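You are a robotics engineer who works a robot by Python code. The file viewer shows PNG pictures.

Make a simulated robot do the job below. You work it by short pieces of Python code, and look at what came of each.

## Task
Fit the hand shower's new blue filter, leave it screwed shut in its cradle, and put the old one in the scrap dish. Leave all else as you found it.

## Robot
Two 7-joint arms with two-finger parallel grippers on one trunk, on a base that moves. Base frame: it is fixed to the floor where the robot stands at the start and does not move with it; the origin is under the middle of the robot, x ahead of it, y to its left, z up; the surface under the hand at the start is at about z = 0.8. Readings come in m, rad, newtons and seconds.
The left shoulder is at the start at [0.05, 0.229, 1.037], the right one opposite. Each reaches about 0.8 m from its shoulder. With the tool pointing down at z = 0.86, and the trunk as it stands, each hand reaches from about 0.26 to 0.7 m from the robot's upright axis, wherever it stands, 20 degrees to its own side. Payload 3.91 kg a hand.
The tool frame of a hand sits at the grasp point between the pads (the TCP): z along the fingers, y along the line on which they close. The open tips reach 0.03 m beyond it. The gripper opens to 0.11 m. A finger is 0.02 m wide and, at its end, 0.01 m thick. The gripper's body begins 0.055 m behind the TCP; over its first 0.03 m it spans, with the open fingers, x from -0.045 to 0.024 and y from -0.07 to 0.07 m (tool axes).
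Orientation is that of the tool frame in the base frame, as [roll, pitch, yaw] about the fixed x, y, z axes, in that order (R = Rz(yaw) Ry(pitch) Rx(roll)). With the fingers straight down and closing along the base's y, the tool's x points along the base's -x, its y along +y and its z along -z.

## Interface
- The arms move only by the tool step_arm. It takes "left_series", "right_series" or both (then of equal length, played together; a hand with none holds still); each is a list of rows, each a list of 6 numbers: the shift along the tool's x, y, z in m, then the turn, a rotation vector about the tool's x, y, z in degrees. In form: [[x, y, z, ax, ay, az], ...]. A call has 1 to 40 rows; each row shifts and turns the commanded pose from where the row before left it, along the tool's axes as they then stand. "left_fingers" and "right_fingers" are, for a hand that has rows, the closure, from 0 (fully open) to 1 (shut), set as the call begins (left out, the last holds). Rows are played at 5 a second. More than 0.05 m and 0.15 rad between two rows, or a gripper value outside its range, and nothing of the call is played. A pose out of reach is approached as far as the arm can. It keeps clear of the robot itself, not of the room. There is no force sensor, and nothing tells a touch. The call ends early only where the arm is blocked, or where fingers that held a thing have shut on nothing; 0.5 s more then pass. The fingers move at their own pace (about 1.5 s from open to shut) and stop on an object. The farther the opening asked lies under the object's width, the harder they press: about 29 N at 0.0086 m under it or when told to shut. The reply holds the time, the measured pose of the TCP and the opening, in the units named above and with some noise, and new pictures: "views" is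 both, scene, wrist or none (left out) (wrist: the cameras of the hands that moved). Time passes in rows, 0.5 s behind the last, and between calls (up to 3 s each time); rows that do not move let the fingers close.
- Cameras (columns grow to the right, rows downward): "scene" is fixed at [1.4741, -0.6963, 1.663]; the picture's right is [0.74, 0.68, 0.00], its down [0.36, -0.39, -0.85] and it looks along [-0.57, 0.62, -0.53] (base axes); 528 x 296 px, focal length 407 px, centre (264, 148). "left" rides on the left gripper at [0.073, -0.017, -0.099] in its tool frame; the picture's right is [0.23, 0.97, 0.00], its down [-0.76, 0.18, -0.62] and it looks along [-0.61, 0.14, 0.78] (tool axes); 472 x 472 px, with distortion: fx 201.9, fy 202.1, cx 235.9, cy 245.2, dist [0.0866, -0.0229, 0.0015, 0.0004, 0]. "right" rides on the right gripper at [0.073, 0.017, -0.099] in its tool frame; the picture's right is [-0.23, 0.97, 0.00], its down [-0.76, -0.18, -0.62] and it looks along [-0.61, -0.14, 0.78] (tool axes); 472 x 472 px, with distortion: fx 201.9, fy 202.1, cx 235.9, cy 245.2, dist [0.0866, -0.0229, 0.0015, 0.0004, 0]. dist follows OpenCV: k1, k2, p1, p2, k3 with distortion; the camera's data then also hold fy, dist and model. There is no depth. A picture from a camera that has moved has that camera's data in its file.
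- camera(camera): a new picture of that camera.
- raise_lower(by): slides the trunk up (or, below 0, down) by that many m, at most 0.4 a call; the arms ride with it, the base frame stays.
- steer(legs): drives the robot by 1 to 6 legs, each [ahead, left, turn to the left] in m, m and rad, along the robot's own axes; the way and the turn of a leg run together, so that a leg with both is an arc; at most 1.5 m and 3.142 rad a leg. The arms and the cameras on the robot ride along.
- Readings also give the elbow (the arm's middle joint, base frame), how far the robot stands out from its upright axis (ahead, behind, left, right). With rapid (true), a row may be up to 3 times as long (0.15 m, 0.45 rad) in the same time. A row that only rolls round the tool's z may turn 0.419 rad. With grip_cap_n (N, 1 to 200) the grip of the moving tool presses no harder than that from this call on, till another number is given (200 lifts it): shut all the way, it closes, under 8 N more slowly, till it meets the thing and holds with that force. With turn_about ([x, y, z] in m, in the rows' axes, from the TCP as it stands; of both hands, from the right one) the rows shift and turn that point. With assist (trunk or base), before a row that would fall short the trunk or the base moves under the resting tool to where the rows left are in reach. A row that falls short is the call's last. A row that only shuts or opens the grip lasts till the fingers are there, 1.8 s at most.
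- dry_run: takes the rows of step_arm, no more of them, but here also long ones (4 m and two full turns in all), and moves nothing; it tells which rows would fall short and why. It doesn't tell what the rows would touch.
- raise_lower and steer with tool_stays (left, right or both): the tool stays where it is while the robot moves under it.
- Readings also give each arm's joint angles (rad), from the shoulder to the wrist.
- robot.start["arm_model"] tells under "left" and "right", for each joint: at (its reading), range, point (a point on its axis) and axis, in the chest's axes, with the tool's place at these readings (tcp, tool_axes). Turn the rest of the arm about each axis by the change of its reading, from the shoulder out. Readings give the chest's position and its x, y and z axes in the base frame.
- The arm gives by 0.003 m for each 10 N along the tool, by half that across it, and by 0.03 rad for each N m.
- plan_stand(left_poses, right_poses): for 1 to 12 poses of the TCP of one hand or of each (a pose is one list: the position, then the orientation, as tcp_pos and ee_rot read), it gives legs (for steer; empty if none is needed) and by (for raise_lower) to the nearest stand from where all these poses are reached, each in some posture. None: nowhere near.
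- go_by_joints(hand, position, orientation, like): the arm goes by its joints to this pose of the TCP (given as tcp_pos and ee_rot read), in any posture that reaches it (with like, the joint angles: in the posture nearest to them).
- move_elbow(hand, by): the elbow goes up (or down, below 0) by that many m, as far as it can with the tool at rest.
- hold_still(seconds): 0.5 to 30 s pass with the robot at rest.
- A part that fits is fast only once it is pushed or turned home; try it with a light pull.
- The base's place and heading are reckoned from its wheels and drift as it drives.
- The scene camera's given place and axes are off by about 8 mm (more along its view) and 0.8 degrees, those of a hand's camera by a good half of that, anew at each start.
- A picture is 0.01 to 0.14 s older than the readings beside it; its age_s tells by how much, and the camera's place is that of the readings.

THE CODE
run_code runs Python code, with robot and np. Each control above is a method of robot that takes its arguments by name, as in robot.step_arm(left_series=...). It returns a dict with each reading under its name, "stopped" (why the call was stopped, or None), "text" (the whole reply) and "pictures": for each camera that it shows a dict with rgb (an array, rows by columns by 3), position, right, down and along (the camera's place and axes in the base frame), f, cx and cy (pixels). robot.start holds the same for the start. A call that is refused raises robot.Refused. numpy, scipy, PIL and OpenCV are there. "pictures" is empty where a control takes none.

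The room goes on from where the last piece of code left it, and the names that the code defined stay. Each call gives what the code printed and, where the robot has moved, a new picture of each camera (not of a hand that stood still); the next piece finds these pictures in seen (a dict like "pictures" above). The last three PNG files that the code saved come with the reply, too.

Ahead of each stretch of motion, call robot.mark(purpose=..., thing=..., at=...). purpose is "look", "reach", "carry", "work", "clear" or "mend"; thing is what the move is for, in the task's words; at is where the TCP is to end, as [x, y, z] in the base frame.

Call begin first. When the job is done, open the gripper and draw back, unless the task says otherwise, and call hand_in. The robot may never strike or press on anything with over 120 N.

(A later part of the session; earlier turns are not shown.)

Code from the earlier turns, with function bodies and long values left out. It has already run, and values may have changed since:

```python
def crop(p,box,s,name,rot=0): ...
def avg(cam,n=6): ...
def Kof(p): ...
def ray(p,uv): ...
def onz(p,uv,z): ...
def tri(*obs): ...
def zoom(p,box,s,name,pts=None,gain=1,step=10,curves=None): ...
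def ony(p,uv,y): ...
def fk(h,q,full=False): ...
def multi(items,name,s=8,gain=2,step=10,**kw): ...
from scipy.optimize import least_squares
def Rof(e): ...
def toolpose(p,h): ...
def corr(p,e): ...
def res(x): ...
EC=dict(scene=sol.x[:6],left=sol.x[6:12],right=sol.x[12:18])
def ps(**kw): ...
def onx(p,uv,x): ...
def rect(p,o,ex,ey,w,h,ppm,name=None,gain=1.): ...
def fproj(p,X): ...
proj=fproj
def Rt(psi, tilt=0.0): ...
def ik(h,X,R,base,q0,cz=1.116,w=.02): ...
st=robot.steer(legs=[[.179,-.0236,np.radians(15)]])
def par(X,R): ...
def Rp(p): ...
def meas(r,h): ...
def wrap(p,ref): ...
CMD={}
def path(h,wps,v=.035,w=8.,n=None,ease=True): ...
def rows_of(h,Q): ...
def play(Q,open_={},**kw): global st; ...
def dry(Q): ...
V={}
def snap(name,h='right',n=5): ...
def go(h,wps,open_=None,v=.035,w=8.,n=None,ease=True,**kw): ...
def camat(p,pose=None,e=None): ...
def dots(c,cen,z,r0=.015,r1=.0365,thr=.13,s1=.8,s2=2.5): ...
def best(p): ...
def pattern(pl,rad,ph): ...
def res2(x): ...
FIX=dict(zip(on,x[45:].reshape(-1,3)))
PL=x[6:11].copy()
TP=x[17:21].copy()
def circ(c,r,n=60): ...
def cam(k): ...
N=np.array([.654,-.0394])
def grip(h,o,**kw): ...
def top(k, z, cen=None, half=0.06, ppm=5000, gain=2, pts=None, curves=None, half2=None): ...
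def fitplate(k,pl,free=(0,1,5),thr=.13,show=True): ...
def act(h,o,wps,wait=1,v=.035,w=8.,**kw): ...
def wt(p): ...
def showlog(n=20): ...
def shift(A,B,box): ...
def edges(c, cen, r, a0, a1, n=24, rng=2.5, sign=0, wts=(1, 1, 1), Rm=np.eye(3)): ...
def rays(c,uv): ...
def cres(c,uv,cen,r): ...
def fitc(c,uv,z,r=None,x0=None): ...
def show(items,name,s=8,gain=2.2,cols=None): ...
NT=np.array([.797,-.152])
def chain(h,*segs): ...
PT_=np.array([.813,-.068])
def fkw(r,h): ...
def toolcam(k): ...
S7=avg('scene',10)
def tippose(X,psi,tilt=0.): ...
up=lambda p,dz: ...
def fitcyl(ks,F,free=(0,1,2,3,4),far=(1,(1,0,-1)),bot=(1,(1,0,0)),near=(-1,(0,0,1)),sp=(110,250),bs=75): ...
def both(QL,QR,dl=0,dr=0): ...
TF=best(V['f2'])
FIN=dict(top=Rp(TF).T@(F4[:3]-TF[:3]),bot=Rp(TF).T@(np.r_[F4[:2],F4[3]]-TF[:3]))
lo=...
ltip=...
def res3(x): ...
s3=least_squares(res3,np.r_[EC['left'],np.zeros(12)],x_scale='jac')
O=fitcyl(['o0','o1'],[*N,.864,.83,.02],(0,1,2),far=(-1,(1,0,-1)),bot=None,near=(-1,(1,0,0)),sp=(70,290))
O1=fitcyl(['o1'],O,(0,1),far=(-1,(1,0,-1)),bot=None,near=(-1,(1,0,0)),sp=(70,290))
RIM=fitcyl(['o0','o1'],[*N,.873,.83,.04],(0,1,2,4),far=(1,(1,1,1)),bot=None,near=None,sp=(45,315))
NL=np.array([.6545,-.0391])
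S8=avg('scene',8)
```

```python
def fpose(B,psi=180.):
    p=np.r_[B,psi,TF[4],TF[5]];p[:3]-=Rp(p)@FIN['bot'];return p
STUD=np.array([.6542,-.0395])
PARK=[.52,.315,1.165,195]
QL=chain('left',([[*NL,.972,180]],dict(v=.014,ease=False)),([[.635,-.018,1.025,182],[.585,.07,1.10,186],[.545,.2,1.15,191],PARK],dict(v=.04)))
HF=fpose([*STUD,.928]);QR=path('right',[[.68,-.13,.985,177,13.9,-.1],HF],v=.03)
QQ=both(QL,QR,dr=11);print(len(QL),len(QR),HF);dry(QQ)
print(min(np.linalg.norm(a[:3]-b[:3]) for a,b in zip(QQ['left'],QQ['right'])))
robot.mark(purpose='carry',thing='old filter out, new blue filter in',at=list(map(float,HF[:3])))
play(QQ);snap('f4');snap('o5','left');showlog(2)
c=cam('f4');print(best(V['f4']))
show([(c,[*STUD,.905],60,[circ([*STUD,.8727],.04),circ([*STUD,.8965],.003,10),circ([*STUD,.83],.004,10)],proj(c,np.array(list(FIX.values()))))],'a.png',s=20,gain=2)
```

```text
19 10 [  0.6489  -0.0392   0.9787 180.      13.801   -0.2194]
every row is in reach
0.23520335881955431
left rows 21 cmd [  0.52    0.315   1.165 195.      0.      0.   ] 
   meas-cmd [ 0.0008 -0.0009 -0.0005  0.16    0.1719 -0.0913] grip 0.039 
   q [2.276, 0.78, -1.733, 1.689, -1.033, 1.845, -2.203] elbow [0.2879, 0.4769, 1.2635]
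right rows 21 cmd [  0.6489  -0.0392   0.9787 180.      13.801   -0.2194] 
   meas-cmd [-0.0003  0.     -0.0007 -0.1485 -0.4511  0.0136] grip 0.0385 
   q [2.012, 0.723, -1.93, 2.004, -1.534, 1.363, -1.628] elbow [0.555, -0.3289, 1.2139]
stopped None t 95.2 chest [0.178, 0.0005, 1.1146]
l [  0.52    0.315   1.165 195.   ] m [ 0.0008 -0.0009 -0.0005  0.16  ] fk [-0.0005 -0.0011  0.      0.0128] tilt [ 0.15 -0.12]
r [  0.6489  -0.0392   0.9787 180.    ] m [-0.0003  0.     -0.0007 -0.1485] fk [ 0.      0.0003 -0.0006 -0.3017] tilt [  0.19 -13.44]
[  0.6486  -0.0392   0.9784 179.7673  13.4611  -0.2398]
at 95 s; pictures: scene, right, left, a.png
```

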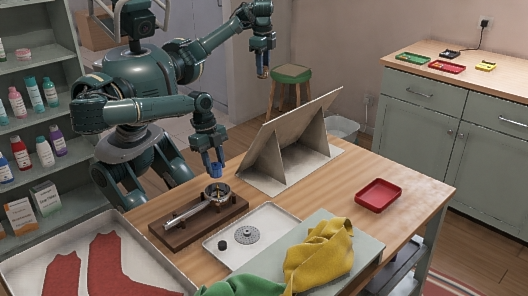

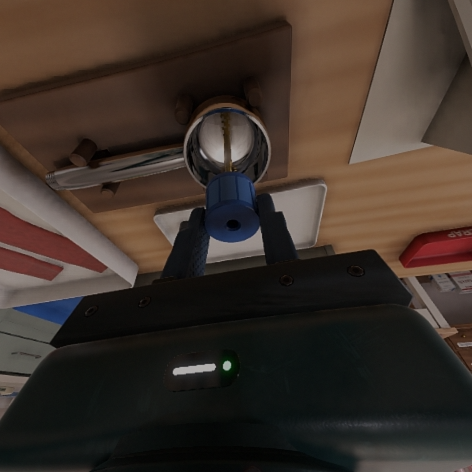

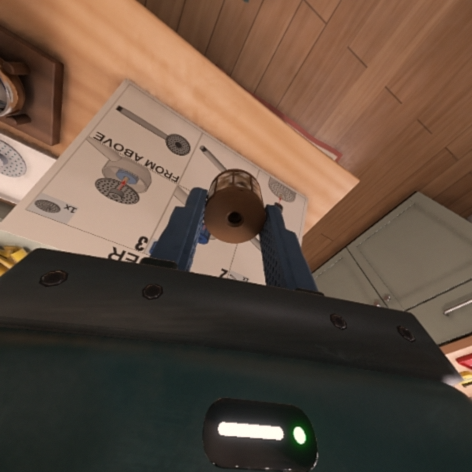

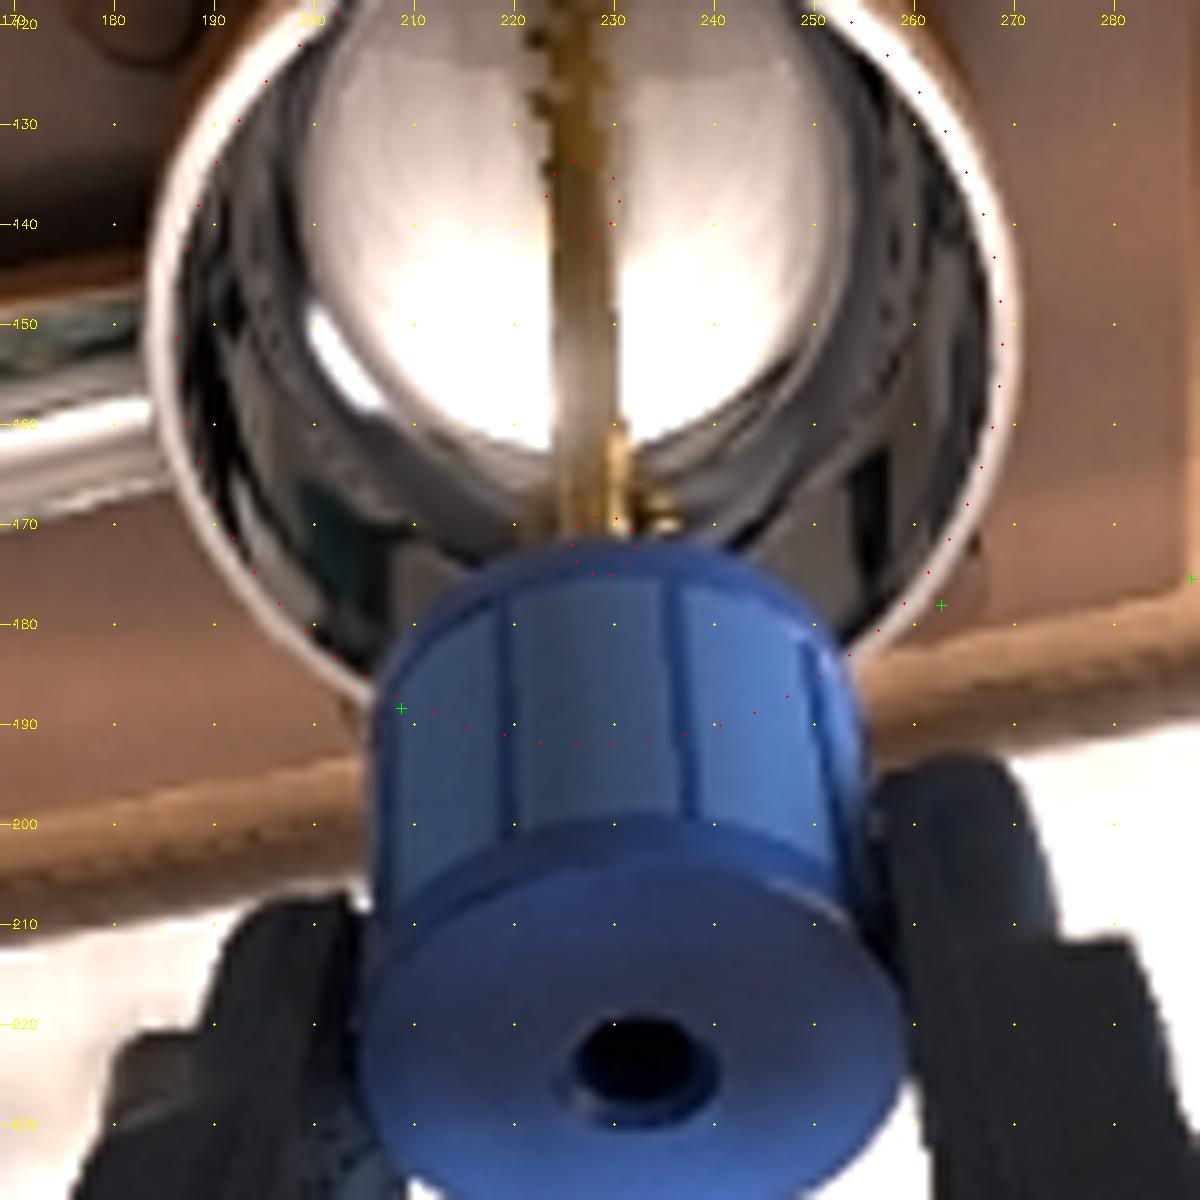

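```python
def rimpts(c,cen,z,r,spans=((75,285),)):
    return np.vstack([edges(c,[*cen,z],r,a,b,n=int((b-a)/4),rng=2,sign=-1,wts=(0,0,1)) for a,b in spans])
data=[]
for k,sp in (('a2',((75,285),)),('a3',((75,100),(140,220),(255,285))),('p0',((70,90),(145,215),(265,290))),('p1',((70,100),(160,200),(265,290)))):
    q=fitplate(k,np.r_[PL[:2],.8715,0,0],(0,1,5),show=False);c=cam(k);data.append((c,q[:2],rimpts(c,q[:2],.8725,.042,sp)))
s=least_squares(lambda x:np.concatenate([cres(c,uv,[*q,x[0]],x[1]) for c,q,uv in data]),[.8725,.042],loss='cauchy',f_scale=.3);RZ,RR=s.x;print(s.x,np.median(abs(s.fun)))
for c,q,uv in data: print(fitc(c,uv,RZ,RR,q)-q)
c=cam('f4');uv=rimpts(c,STUD,RZ,RR,((65,145),(215,295)));ce=fitc(c,uv,RZ,RR,STUD);T=best(V['f4']);print('rim',ce,fitc(c,uv,RZ,None,STUD),'filter bottom',T[:3]+Rp(T)@FIN['bot'],'top',T[:3]+Rp(T)@FIN['top'])
print('slip',shift(V['f2'],V['f4'],(222,215,243,233)),shift(V['f2'],V['f4'],(214,178,243,204)))
show([(c,[*STUD,.875],55,[circ([*ce,RZ],RR),circ([*ce,.8965],.003,10)],uv)],'a.png',s=18,gain=2)
q=dict(V['f4']);q['rgb']=np.clip(q['rgb']*1.8,0,255);crop(q,(395,215,472,275),12,'b.png',180)
```

```text
[0.8711 0.0429] 0.22711102615626583
[-0.0004  0.0002]
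[0.     0.0005]
[-0.0002  0.0001]
[0.     0.0002]
rim [ 0.6549 -0.0404] [ 0.6553 -0.0404  0.0426] filter bottom [ 0.6536 -0.0395  0.9277] top [ 0.6538 -0.0395  0.9632]
slip [-0.1616  0.1471] [ 0.0301 -0.2076]
at 95 s; pictures: a.png, b.png
```

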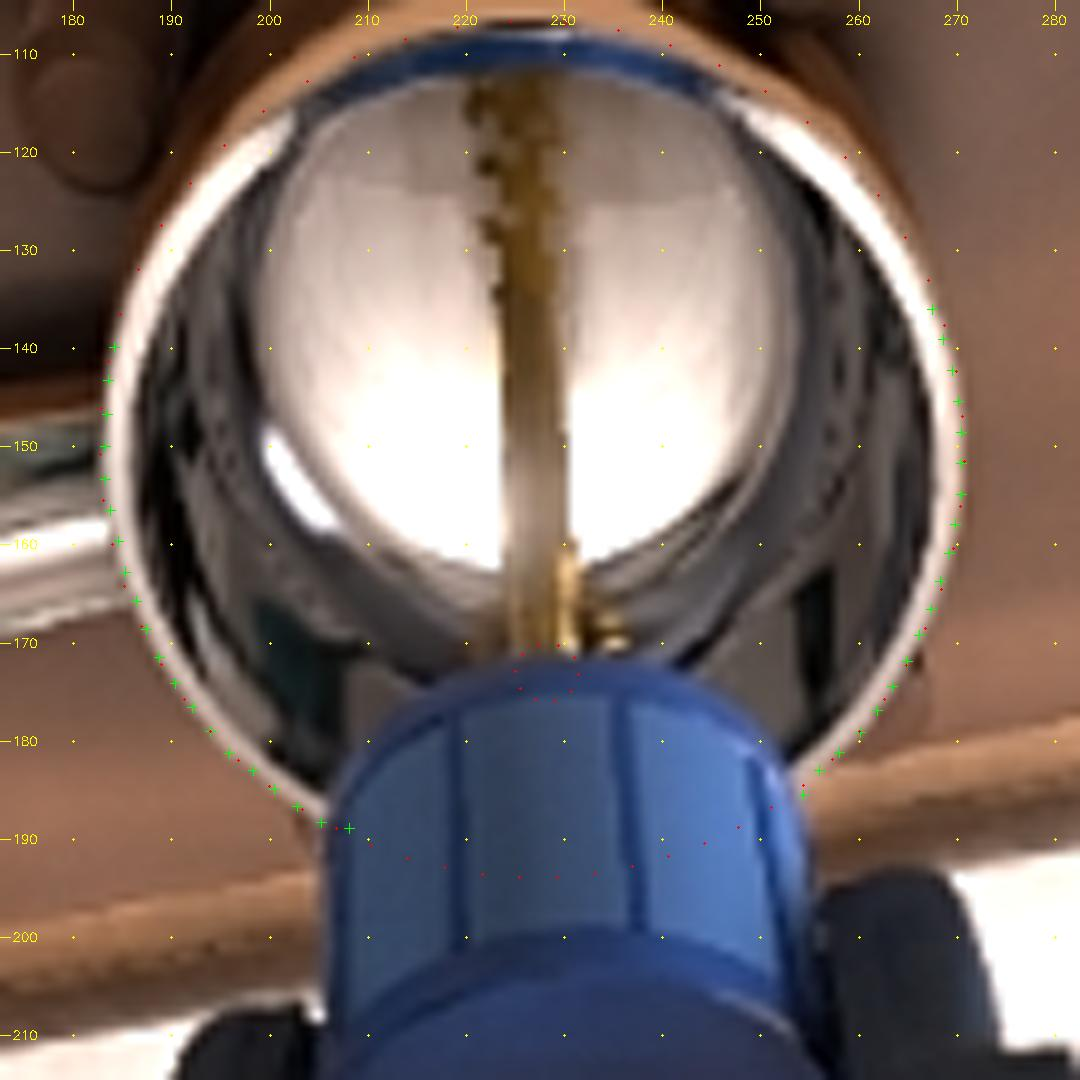

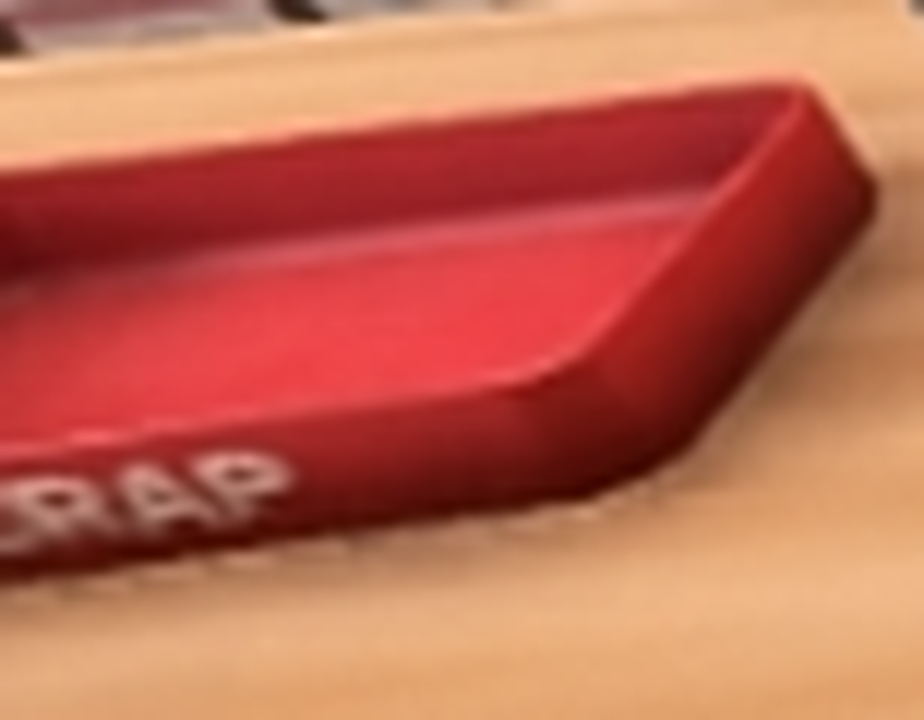

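```python
SC=STUD+[.001,-.0009]
robot.mark(purpose='carry',thing='new blue filter',at=list(map(float,fpose([*SC,.829])[:3])))
go('right',[fpose([*SC,.908]),fpose([*SC,.886])],v=.006)
snap('f5');showlog(1)
def chk(k,sp=((65,125),(235,295))):
    c=cam(k);uv=rimpts(c,SC,RZ,RR,sp);ce=fitc(c,uv,RZ,RR,STUD);T=best(V[k]);print('rim',ce,'filter bottom',T[:3]+Rp(T)@FIN['bot'],'top',T[:3]+Rp(T)@FIN['top'])
    print('slip',shift(V['f2'],V[k],(222,215,243,233)),shift(V['f2'],V[k],(214,178,243,204)))
    show([(c,[*STUD,.885],70,[circ([*ce,RZ],RR),circ([*ce,.8965],.003,10)],uv)],'a.png',s=16,gain=2)
chk('f5')
```

```text
right rows 10 cmd [  0.6499  -0.0401   0.9367 180.      13.801   -0.2194] 
   meas-cmd [ 0.0009 -0.0003 -0.0003 -0.1485 -0.4511  0.0136] grip 0.0385 
   q [1.93, 0.719, -1.972, 2.016, -1.635, 1.3, -1.588] elbow [0.5596, -0.3298, 1.1944]
stopped None t 97.4 chest [0.1781, 0.0005, 1.1146]
r [  0.6499  -0.0401   0.9367 180.    ] m [ 0.0009 -0.0003 -0.0003 -0.1485] fk [-0.0003  0.0005 -0.0003 -0.2676] tilt [  0.19 -13.44]
rim [ 0.6558 -0.0396] filter bottom [ 0.6548 -0.0399  0.8859] top [ 0.6551 -0.04    0.9214]
slip [-0.1554  0.1676] [ 0.0345 -0.1502]
at 97 s; pictures: scene, right, a.png
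```

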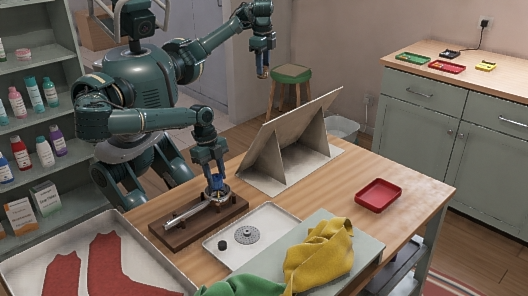

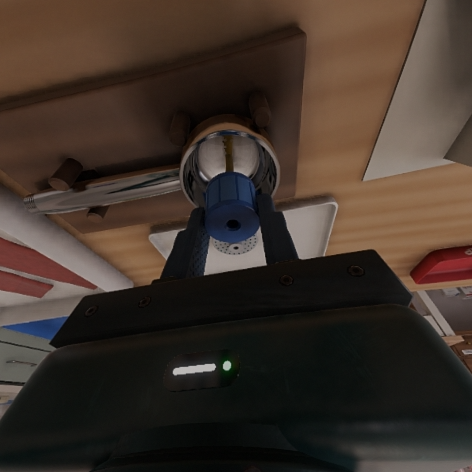

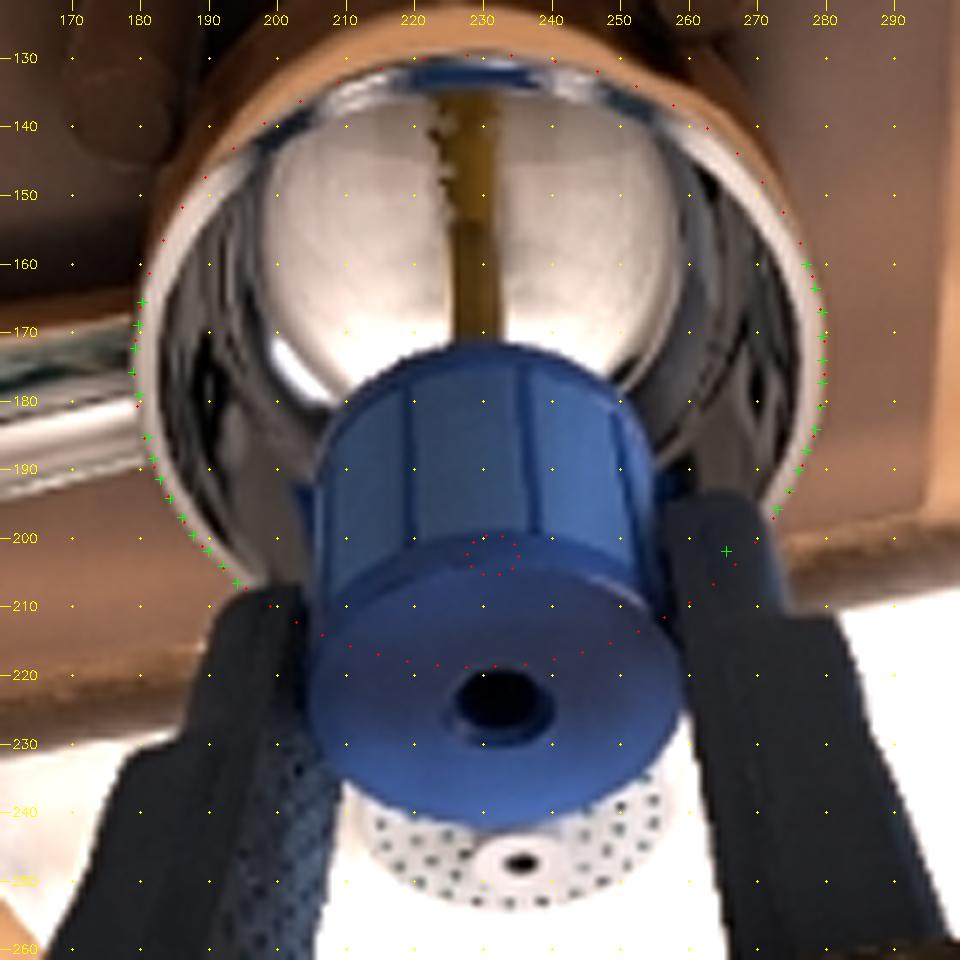

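```python
SC=SC+[.0002,.0002]
go('right',[fpose([*SC,.828])],v=.008)
snap('f6');showlog(1);chk('f6',((65,95),(160,200),(265,295)))
print(fitcyl(['o0','o1','o2'],[*N,.864,.83,.02],(0,1,2),far=(-1,(1,0,-1)),bot=None,near=(-1,(1,0,0)),sp=(70,290)))
```

```text
right rows 10 cmd [  0.6501  -0.0399   0.8787 180.      13.801   -0.2194] 
   meas-cmd [ 0.0005  0.0002  0.0003 -0.1485 -0.3365 -0.0437] grip 0.0385 
   q [1.829, 0.691, -2.049, 2.0, -1.768, 1.203, -1.531] elbow [0.571, -0.3211, 1.1683]
stopped None t 99.7 chest [0.178, 0.0005, 1.115]
r [  0.6501  -0.0399   0.8787 180.    ] m [ 0.0005  0.0002  0.0003 -0.1485] fk [ 0.0004  0.0003  0.0008 -0.1494] tilt [  0.19 -13.55]
rim [ 0.6566 -0.0396] filter bottom [ 0.6552 -0.0397  0.8289] top [ 0.6554 -0.0397  0.8643]
slip [-0.6481  0.4828] [11.2497 -2.4544]
[ 0.6552 -0.0392  0.8642  0.83    0.02  ]
at 100 s; pictures: scene, right, a.png
```

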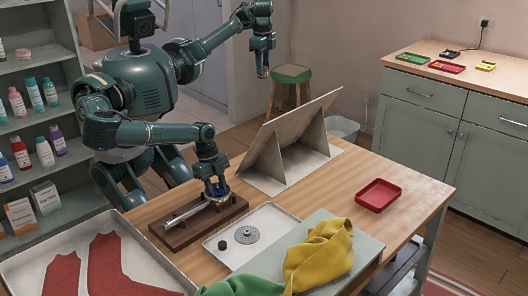

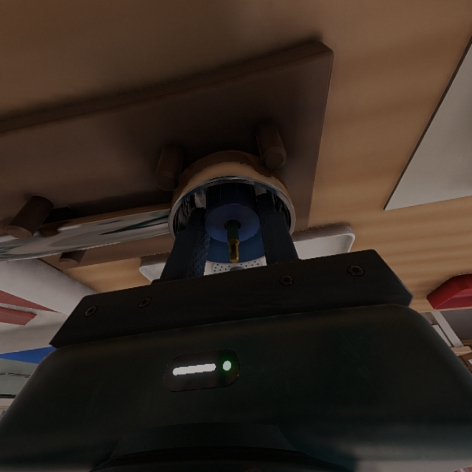

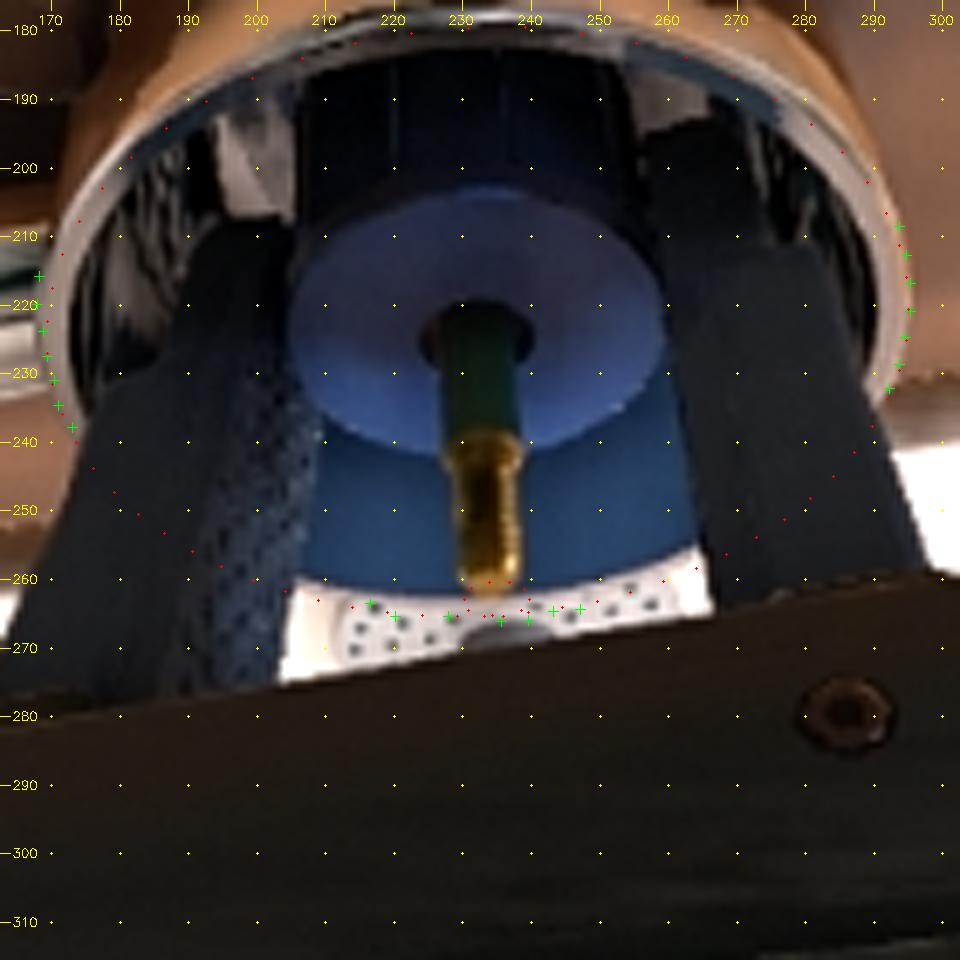

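```python
robot.mark(purpose='clear',thing='new blue filter',at=list(map(float,up(CMD['right'],.06)[:3])))
act('right',.0455,[up(CMD['right'],.062)],wait=2,v=.013);snap('f7')
c=cam('f7');FB=fitcyl(['f7'],[*SC,.8643,.83,.02],(0,1),far=None,bot=None,near=(-1,(0,0,1)));print(FB)
robot.mark(purpose='reach',thing='hand shower face plate',at=[*PT_,.84])
go('right',[[.73,-.053,.945,165,7],[.80,-.066,.905,152,1],[*PT_,.866,150]],v=.028,w=7)
snap('p5');q=fitplate('p5',np.r_[PT_,.8061,0,0],(0,1,5));showlog(1)
show([(c,[*STUD,.875],60,[circ([*SC,.8643],.02),circ([*SC,.8727],.0425),circ([*SC,.8965],.003,10)],None)],'a.png',s=16,gain=2)
```

```text
right rows 9 cmd [  0.6501  -0.0399   0.9407 180.      13.801   -0.2194] 
   meas-cmd [-0.0003  0.0011  0.0001 -0.1485 -0.3365 -0.0437] grip 0.0455 
   q [1.934, 0.723, -1.967, 2.018, -1.63, 1.306, -1.592] elbow [0.5615, -0.3284, 1.1953]
stopped None t 102.1 chest [0.178, 0.0005, 1.115]
[ 0.6553 -0.0393  0.8643  0.83    0.02  ]
right rows 10 cmd [  0.813  -0.068   0.866 150.      0.      0.   ] 
   meas-cmd [-0.0001 -0.0009  0.0003  0.0004 -0.     -0.0913] grip 0.0455 
   q [1.639, 0.499, -1.93, 1.052, -1.353, 1.318, -1.838] elbow [0.5919, -0.2615, 1.1243]
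stopped None t 105.0 chest [0.178, 0.0005, 1.1149]
p5 n 44 plate [ 0.8142 -0.0687  0.8061  0.      0.      0.0104] med 0.06 centre px [233.2961 196.8265] tool [  0.8131  -0.0684   0.8662 150.0234   0.0453  -0.0991]
r [  0.813  -0.068   0.866 150.   ] m [-0.0001 -0.0009  0.0003  0.0004] fk [ 0.0007 -0.0003  0.0004  0.0524] tilt [ 0.05 -0.09]
at 105 s; pictures: scene, right, a.png
```

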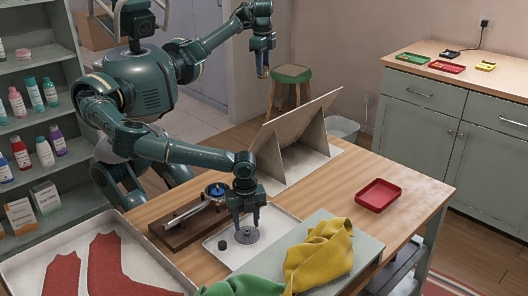

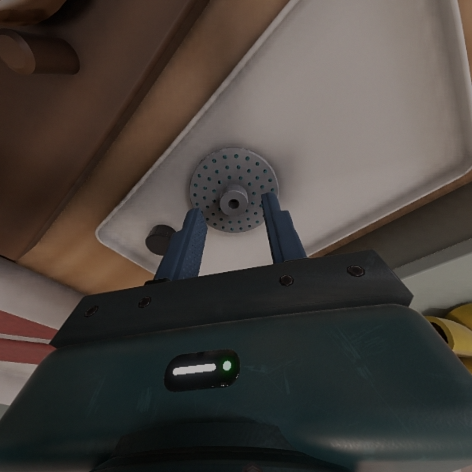

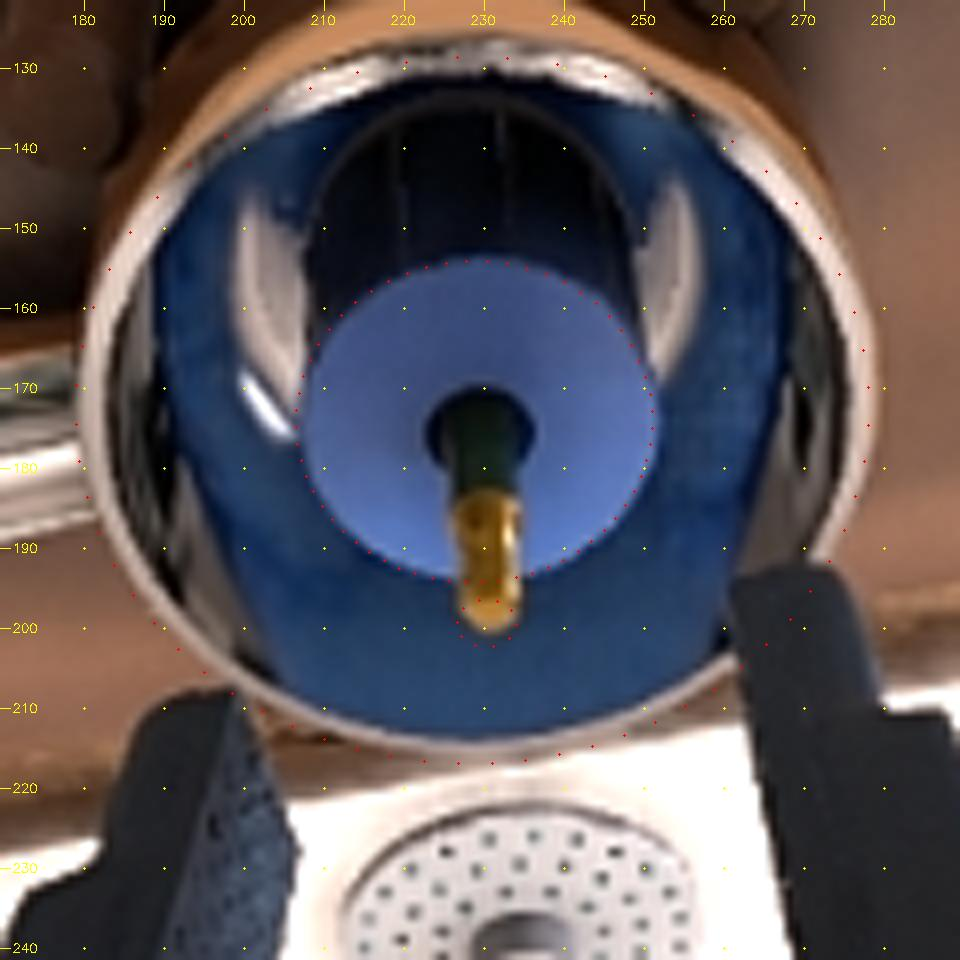

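```python
G=PT_+[.0005,0]
go('right',[[*G,.8396,150]],v=.011,open_=.04)
robot.mark(purpose='carry',thing='hand shower face plate',at=[*N,.905])
act('right',0.,[[*G,.868,150],[.79,-.064,.92,150],[.72,-.051,.955,150],[*N,.950,150]],wait=2,v=.028)
snap('p6');q6=fitplate('p6',np.r_[N,.9165,0,0],(0,1,2,3,4,5));q2=fitplate('p2',np.r_[N,.9165,0,0],(0,1,2,3,4,5));showlog(1)
for nm,b in dict(rimtop=(218,132,248,146),rimL=(186,145,204,172),rimR=(262,145,280,172),peg=(220,105,246,132),corner=(230,38,256,60)).items(): print(nm,shift(V['p2'],V['p6'],b))
multi([(V['p2'],(170,110,300,270)),(V['p6'],(170,110,300,270))],'b.png',s=5.5,gain=1.8)
```

```text
right rows 5 cmd [  0.8135  -0.068    0.8396 150.       0.       0.    ] 
   meas-cmd [-0.0005  0.0002 -0.0009  0.0004  0.     -0.034 ] grip 0.0398 
   q [1.587, 0.483, -1.936, 1.025, -1.367, 1.274, -1.845] elbow [0.5927, -0.2543, 1.1135]
stopped None t 106.4 chest [0.1781, 0.0005, 1.1149]
right rows 13 cmd [  0.654   -0.0394   0.95   150.       0.       0.    ] 
   meas-cmd [-0.      0.0015 -0.0001  0.0004  0.1146 -0.0913] grip 0.0231 
   q [1.904, 0.698, -1.916, 1.829, -1.356, 1.388, -1.285] elbow [0.5679, -0.3217, 1.1917]
stopped None t 109.8 chest [0.1779, 0.0014, 1.1166]
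p6 n 30 plate [ 0.6551 -0.0396  0.9178 -0.0007  0.0035  0.0106] med 0.09 centre px [232.545  212.9168] tool [  0.6538  -0.0386   0.9506 150.0484   0.0747  -0.0529]
p2 n 30 plate [ 0.6545 -0.0394  0.9166 -0.0032  0.0048  0.01  ] med 0.1 centre px [232.2857 211.6081] tool [  0.6541  -0.0389   0.9499 149.9688  -0.0262   0.0928]
r [  0.654   -0.0394   0.95   150.    ] m [-0.      0.0015 -0.0001  0.0004] fk [-0.0004  0.0001  0.001   0.0249] tilt [-0.01 -0.11]
rimtop [-0.4075 -0.9038]
rimL [-0.8958  0.0687]
rimR [-0.0347  0.5013]
peg [-0.6861 -0.6408]
corner [-1.0358 -0.4904]
at 110 s; pictures: scene, right, b.png
```

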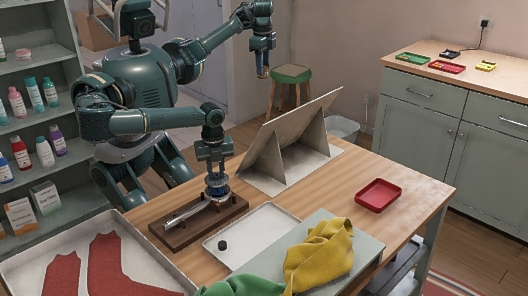

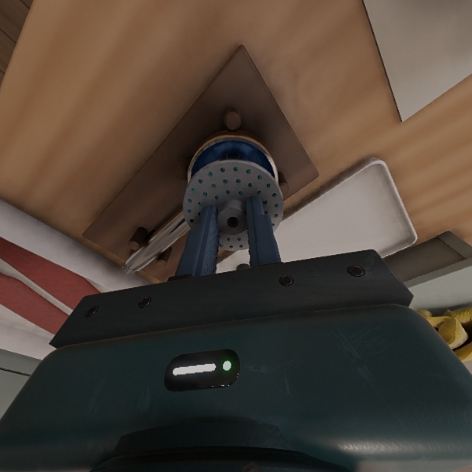

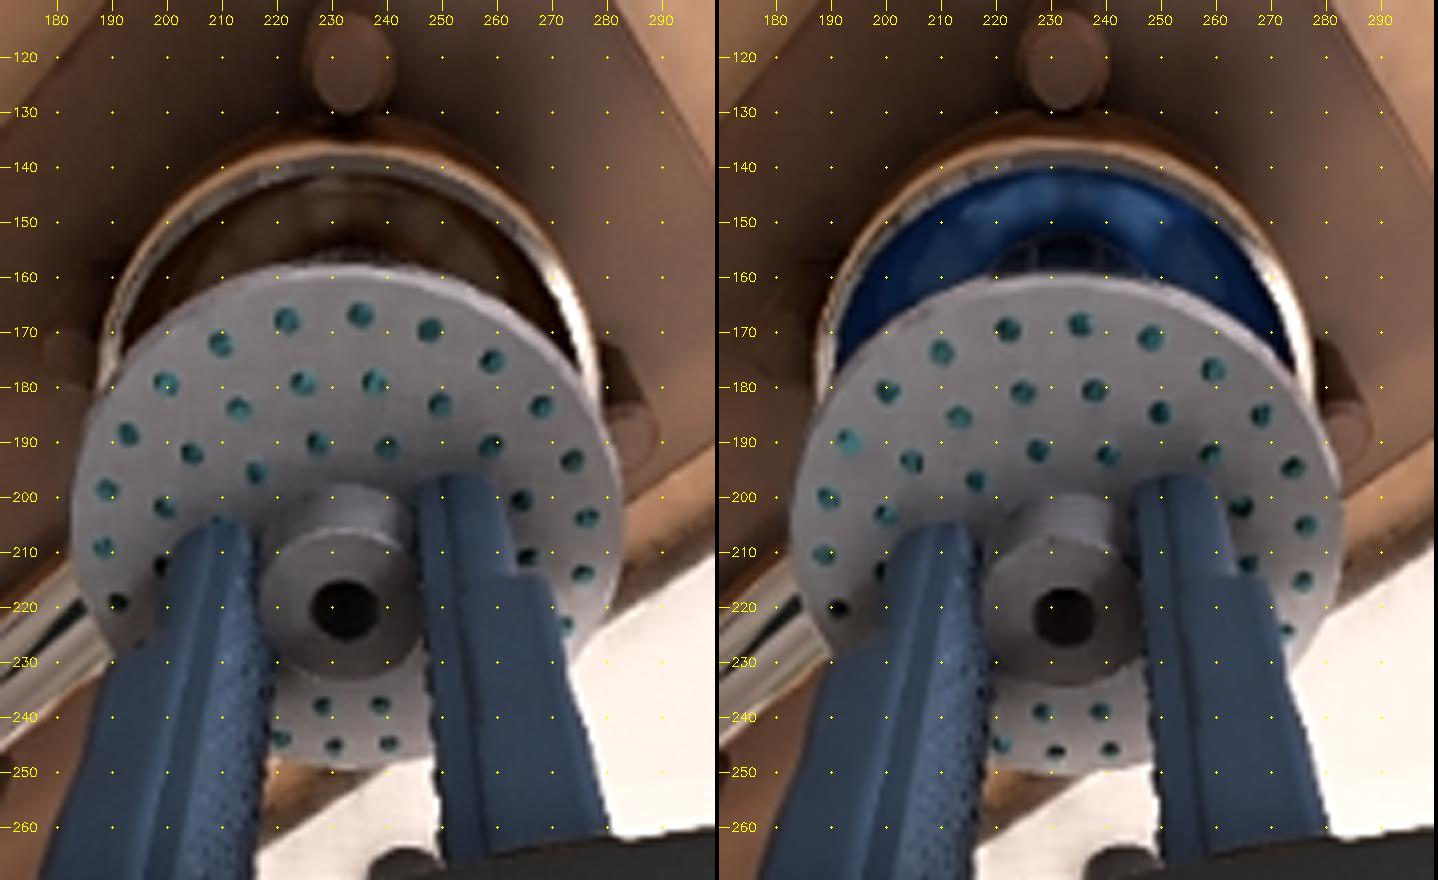

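```python
NP=N+[-.0012,0]
go('right',[[*NP,.938,150],[*NP,.917,150]],v=.006)
snap('p7');q7=fitplate('p7',np.r_[N,.884,0,0],(0,1,2,3,4,5));showlog(1)
multi([(V['p1'],(170,130,300,270)),(V['p7'],(170,130,300,270))],'b.png',s=5.5,gain=2)
```

```text
right rows 8 cmd [  0.6528  -0.0394   0.917  150.       0.       0.    ] 
   meas-cmd [ 0.0004  0.0002 -0.0008  0.0576 -0.0573 -0.034 ] grip 0.0231 
   q [1.857, 0.688, -1.967, 1.834, -1.408, 1.314, -1.271] elbow [0.5689, -0.3193, 1.1808]
stopped None t 111.8 chest [0.1779, 0.0015, 1.1169]
p7 n 30 plate [ 0.6541 -0.0403  0.8838 -0.0029  0.0055  0.0094] med 0.08 centre px [232.5588 212.9051] tool [  0.6528  -0.0393   0.9167 150.0532  -0.0017   0.0003]
r [  0.6528  -0.0394   0.917  150.    ] m [ 0.0004  0.0002 -0.0008  0.0576] fk [ 0.0001 -0.     -0.0003  0.0137] tilt [0.01 0.01]
at 112 s; pictures: scene, right, b.png
```

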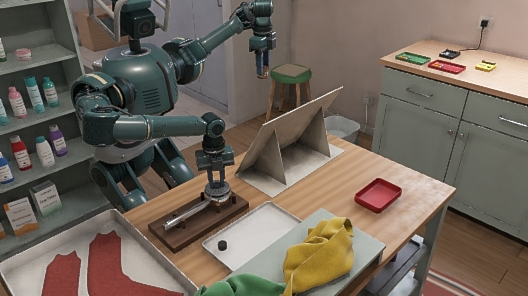

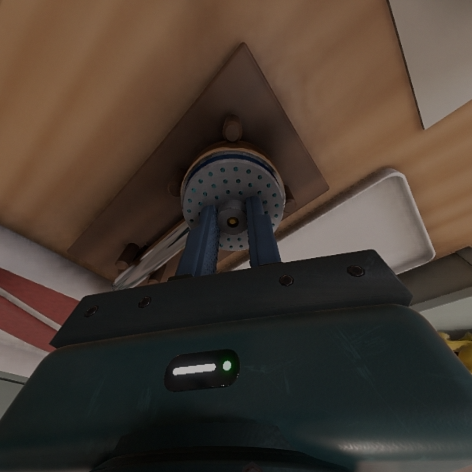

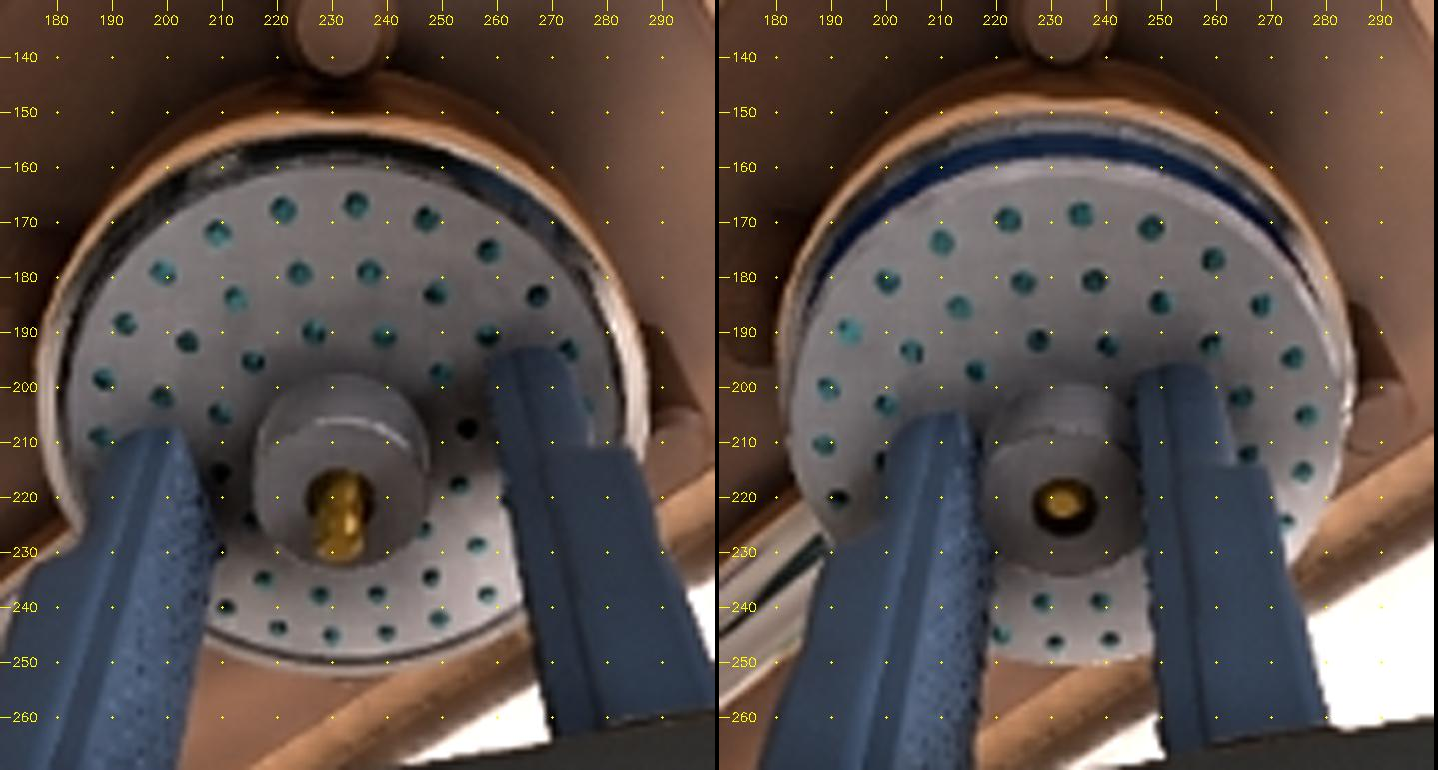

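```python
go('right',[[*NP,.9032,150]],v=.005)
snap('p8');q8=fitplate('p8',np.r_[N,.8715,0,0],(0,1,2,3,4,5));showlog(1)
assert q8[2]<.8727
robot.mark(purpose='clear',thing='hand shower face plate',at=[*NP,.94])
act('right',.042,[[*NP,.94,150]],wait=2,v=.015)
snap('p9');q9=fitplate('p9',np.r_[N,.8715,0,0],(0,1,2,3,4,5))
robot.mark(purpose='reach',thing='hand shower nut',at=[*NT,.8378])
go('right',[[.72,-.092,.945,150],[.785,-.143,.905,150],[*NT,.866,150]],v=.03)
snap('n4');showlog(1)
def fitnut(k,X):
    return fitcyl([k],[X[0],X[1],X[2]+.018,X[2],.013],(0,1),far=(1,(1,1,1)),bot=(1,(1,1,1)),near=None,sp=(120,240),bs=60)
for k in ('n3','n4'): f=fitnut(k,[*NT,.802]);print(f,best(V[k]),f[:2]-best(V[k])[:2])
multi([(V['p0'],(175,135,295,250)),(V['p9'],(175,135,295,250))],'b.png',s=6,gain=2)
```

```text
right rows 5 cmd [  0.6528  -0.0394   0.9032 150.       0.       0.    ] 
   meas-cmd [-0.0001 -0.0007  0.0012 -0.0569  0.0573 -0.034 ] grip 0.0231 
   q [1.833, 0.686, -1.976, 1.833, -1.431, 1.292, -1.265] elbow [0.5747, -0.3199, 1.1704]
stopped None t 113.0 chest [0.1778, 0.0014, 1.1169]
p8 n 27 plate [ 0.6536 -0.0403  0.8718 -0.004   0.0056  0.0069] med 0.07 centre px [232.5347 212.9099] tool [  0.6524  -0.0394   0.9045 149.995   -0.0057  -0.0431]
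r [  0.6528  -0.0394   0.9032 150.    ] m [-0.0001 -0.0007  0.0012 -0.0569] fk [-0.      0.      0.0014 -0.0336] tilt [ 0.03 -0.05]
right rows 7 cmd [  0.6528  -0.0394   0.94   150.       0.       0.    ] 
   meas-cmd [ 0.0011  0.      0.0001 -0.0569  0.0573 -0.1485] grip 0.042 
   q [1.888, 0.696, -1.932, 1.833, -1.374, 1.363, -1.279] elbow [0.5665, -0.3196, 1.1879]
stopped None t 115.2 chest [0.1779, 0.0014, 1.1169]
p9 n 41 plate [ 0.6544 -0.0405  0.8716 -0.0047  0.0048  0.0139] med 0.08 centre px [232.0583 193.0866] tool [  0.6538  -0.0389   0.9403 149.9838   0.0701  -0.0844]
right rows 10 cmd [  0.797  -0.152   0.866 150.      0.      0.   ] 
   meas-cmd [ 0.0003  0.0001 -0.0006 -0.0569  0.0573 -0.034 ] grip 0.042 
   q [1.682, 0.74, -1.969, 1.255, -1.388, 1.292, -1.88] elbow [0.57, -0.3312, 1.1354]
stopped None t 117.6 chest [0.1779, 0.0014, 1.1162]
r [  0.797  -0.152   0.866 150.   ] m [ 0.0003  0.0001 -0.0006 -0.0569] fk [ 0.0004  0.0006 -0.0003  0.0671] tilt [-0.03 -0.06]
[ 0.7981 -0.1509  0.82    0.802   0.013 ] [  0.798   -0.1509   0.8383 150.0186  -0.0552   0.029 ] [ 0. -0.]
[ 0.7972 -0.1513  0.82    0.802   0.013 ] [  0.7973  -0.1513   0.8655 150.0062   0.0121  -0.0103] [-0.0001 -0.    ]
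at 118 s; pictures: scene, right, b.png
```

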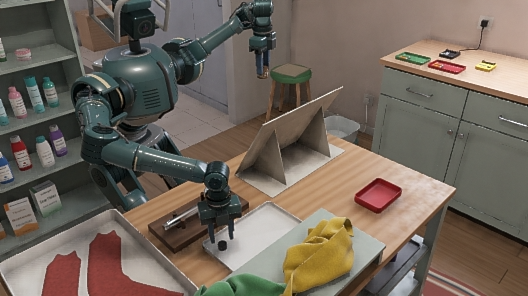

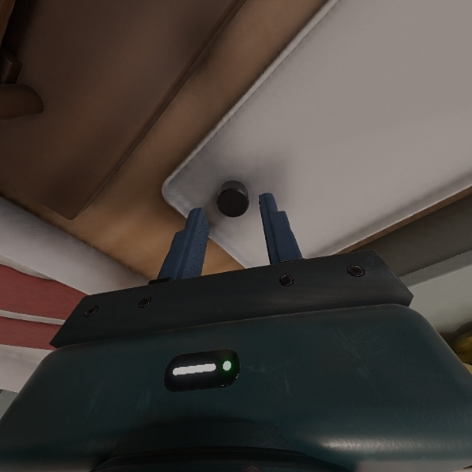

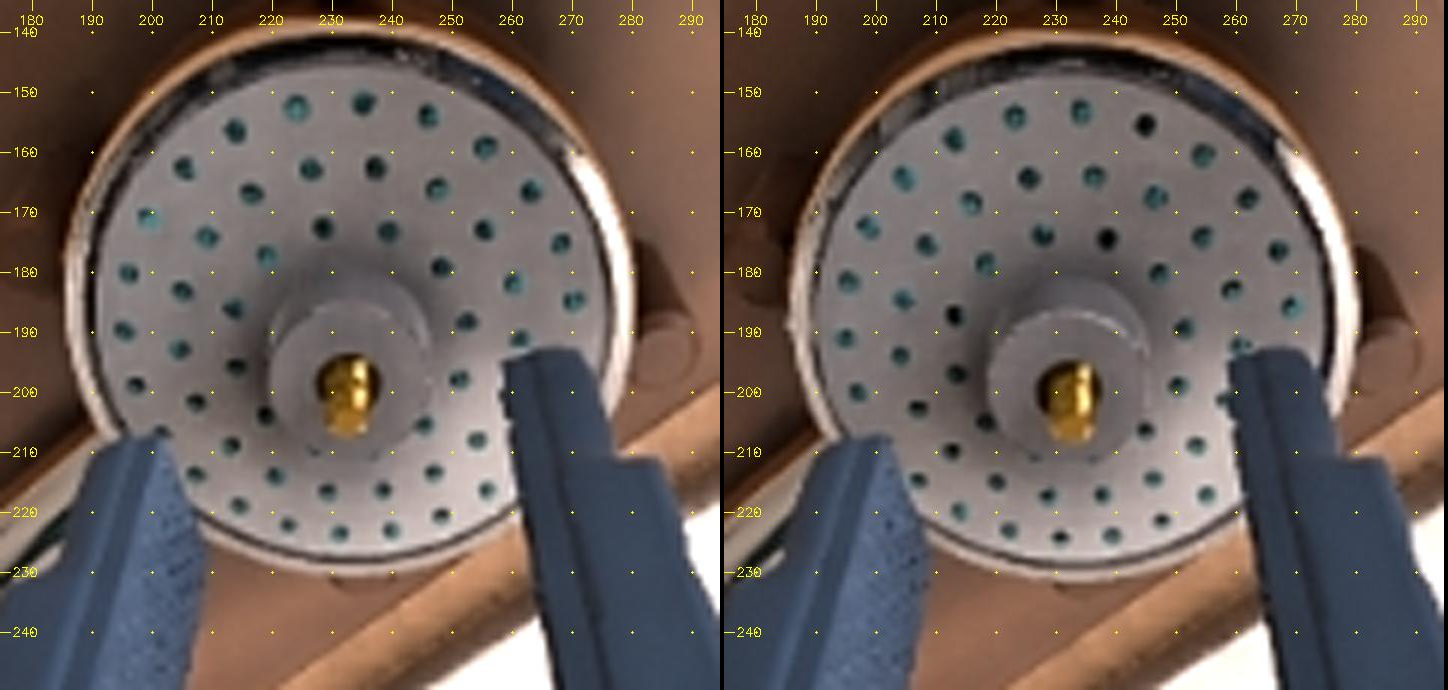

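```python
go('right',[[*NT,.8385,150]],v=.011)
robot.mark(purpose='carry',thing='hand shower nut',at=[*N,.925])
act('right',0.,[[*NT,.865,151],[.778,-.137,.92,165],[.71,-.085,.962,200],[*N,.962,224]],wait=2,v=.03,w=8)
snap('n5');qq=fitplate('n5',np.r_[N,.8715,0,0],(0,1,5));q1=fitplate('n1',np.r_[N,.8715,0,0],(0,1,5));showlog(1)
for k in ('n1','n5'): T=best(V[k]);f=fitnut(k,[*T[:2],T[2]-.036]);print(f,f[:2]-T[:2])
for nm,b in dict(rimL=(186,165,196,185),rimR=(271,165,281,185),nutfar=(222,228,242,239),stud=(227,182,238,193)).items(): print(nm,shift(V['n1'],V['n5'],b))
multi([(V['n1'],(185,140,285,245)),(V['n5'],(185,140,285,245))],'b.png',s=7.5,gain=2.3)
```

```text
right rows 5 cmd [  0.797   -0.152    0.8385 150.       0.       0.    ] 
   meas-cmd [ 0.0006  0.0004 -0.0005 -0.0569  0.0573 -0.034 ] grip 0.042 
   q [1.628, 0.73, -1.972, 1.234, -1.403, 1.243, -1.885] elbow [0.5713, -0.33, 1.1223]
stopped None t 118.9 chest [0.1779, 0.0014, 1.1162]
right rows 15 cmd [  0.654   -0.0394   0.962  224.       0.       0.    ] 
   meas-cmd [-0.0006 -0.0002  0.001  -0.1348 -0.1146 -0.2058] grip 0.0255 
   q [1.876, 0.709, -1.845, 1.822, -1.36, 1.445, -2.573] elbow [0.564, -0.3246, 1.1858]
stopped None t 122.8 chest [0.1779, 0.0013, 1.1163]
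n5 n 32 plate [ 0.6537 -0.0407  0.8715  0.      0.      0.0152] med 0.07 centre px [231.0802 181.6319] tool [  0.6532  -0.0388   0.9626 223.8929  -0.0898  -0.217 ]
n1 n 32 plate [ 0.6546 -0.0396  0.8715  0.      0.      0.0105] med 0.04 centre px [232.715  182.6535] tool [  0.6538  -0.0394   0.9624 223.8888  -0.0641   0.0153]
r [  0.654   -0.0394   0.962  224.    ] m [-0.0006 -0.0002  0.001  -0.1348] fk [-0.0005  0.0007 -0.0001 -0.1507] tilt [0.09 0.22]
[ 0.6537 -0.0396  0.9444  0.9264  0.013 ] [-0.0001 -0.0002]
[ 0.6529 -0.039   0.9446  0.9266  0.013 ] [-0.0003 -0.0002]
rimL [-1.8164 -0.3947]
rimR [-1.5197  0.0244]
nutfar [-1.8078 -0.3244]
stud [-1.7602 -1.0214]
at 123 s; pictures: scene, right, b.png
```

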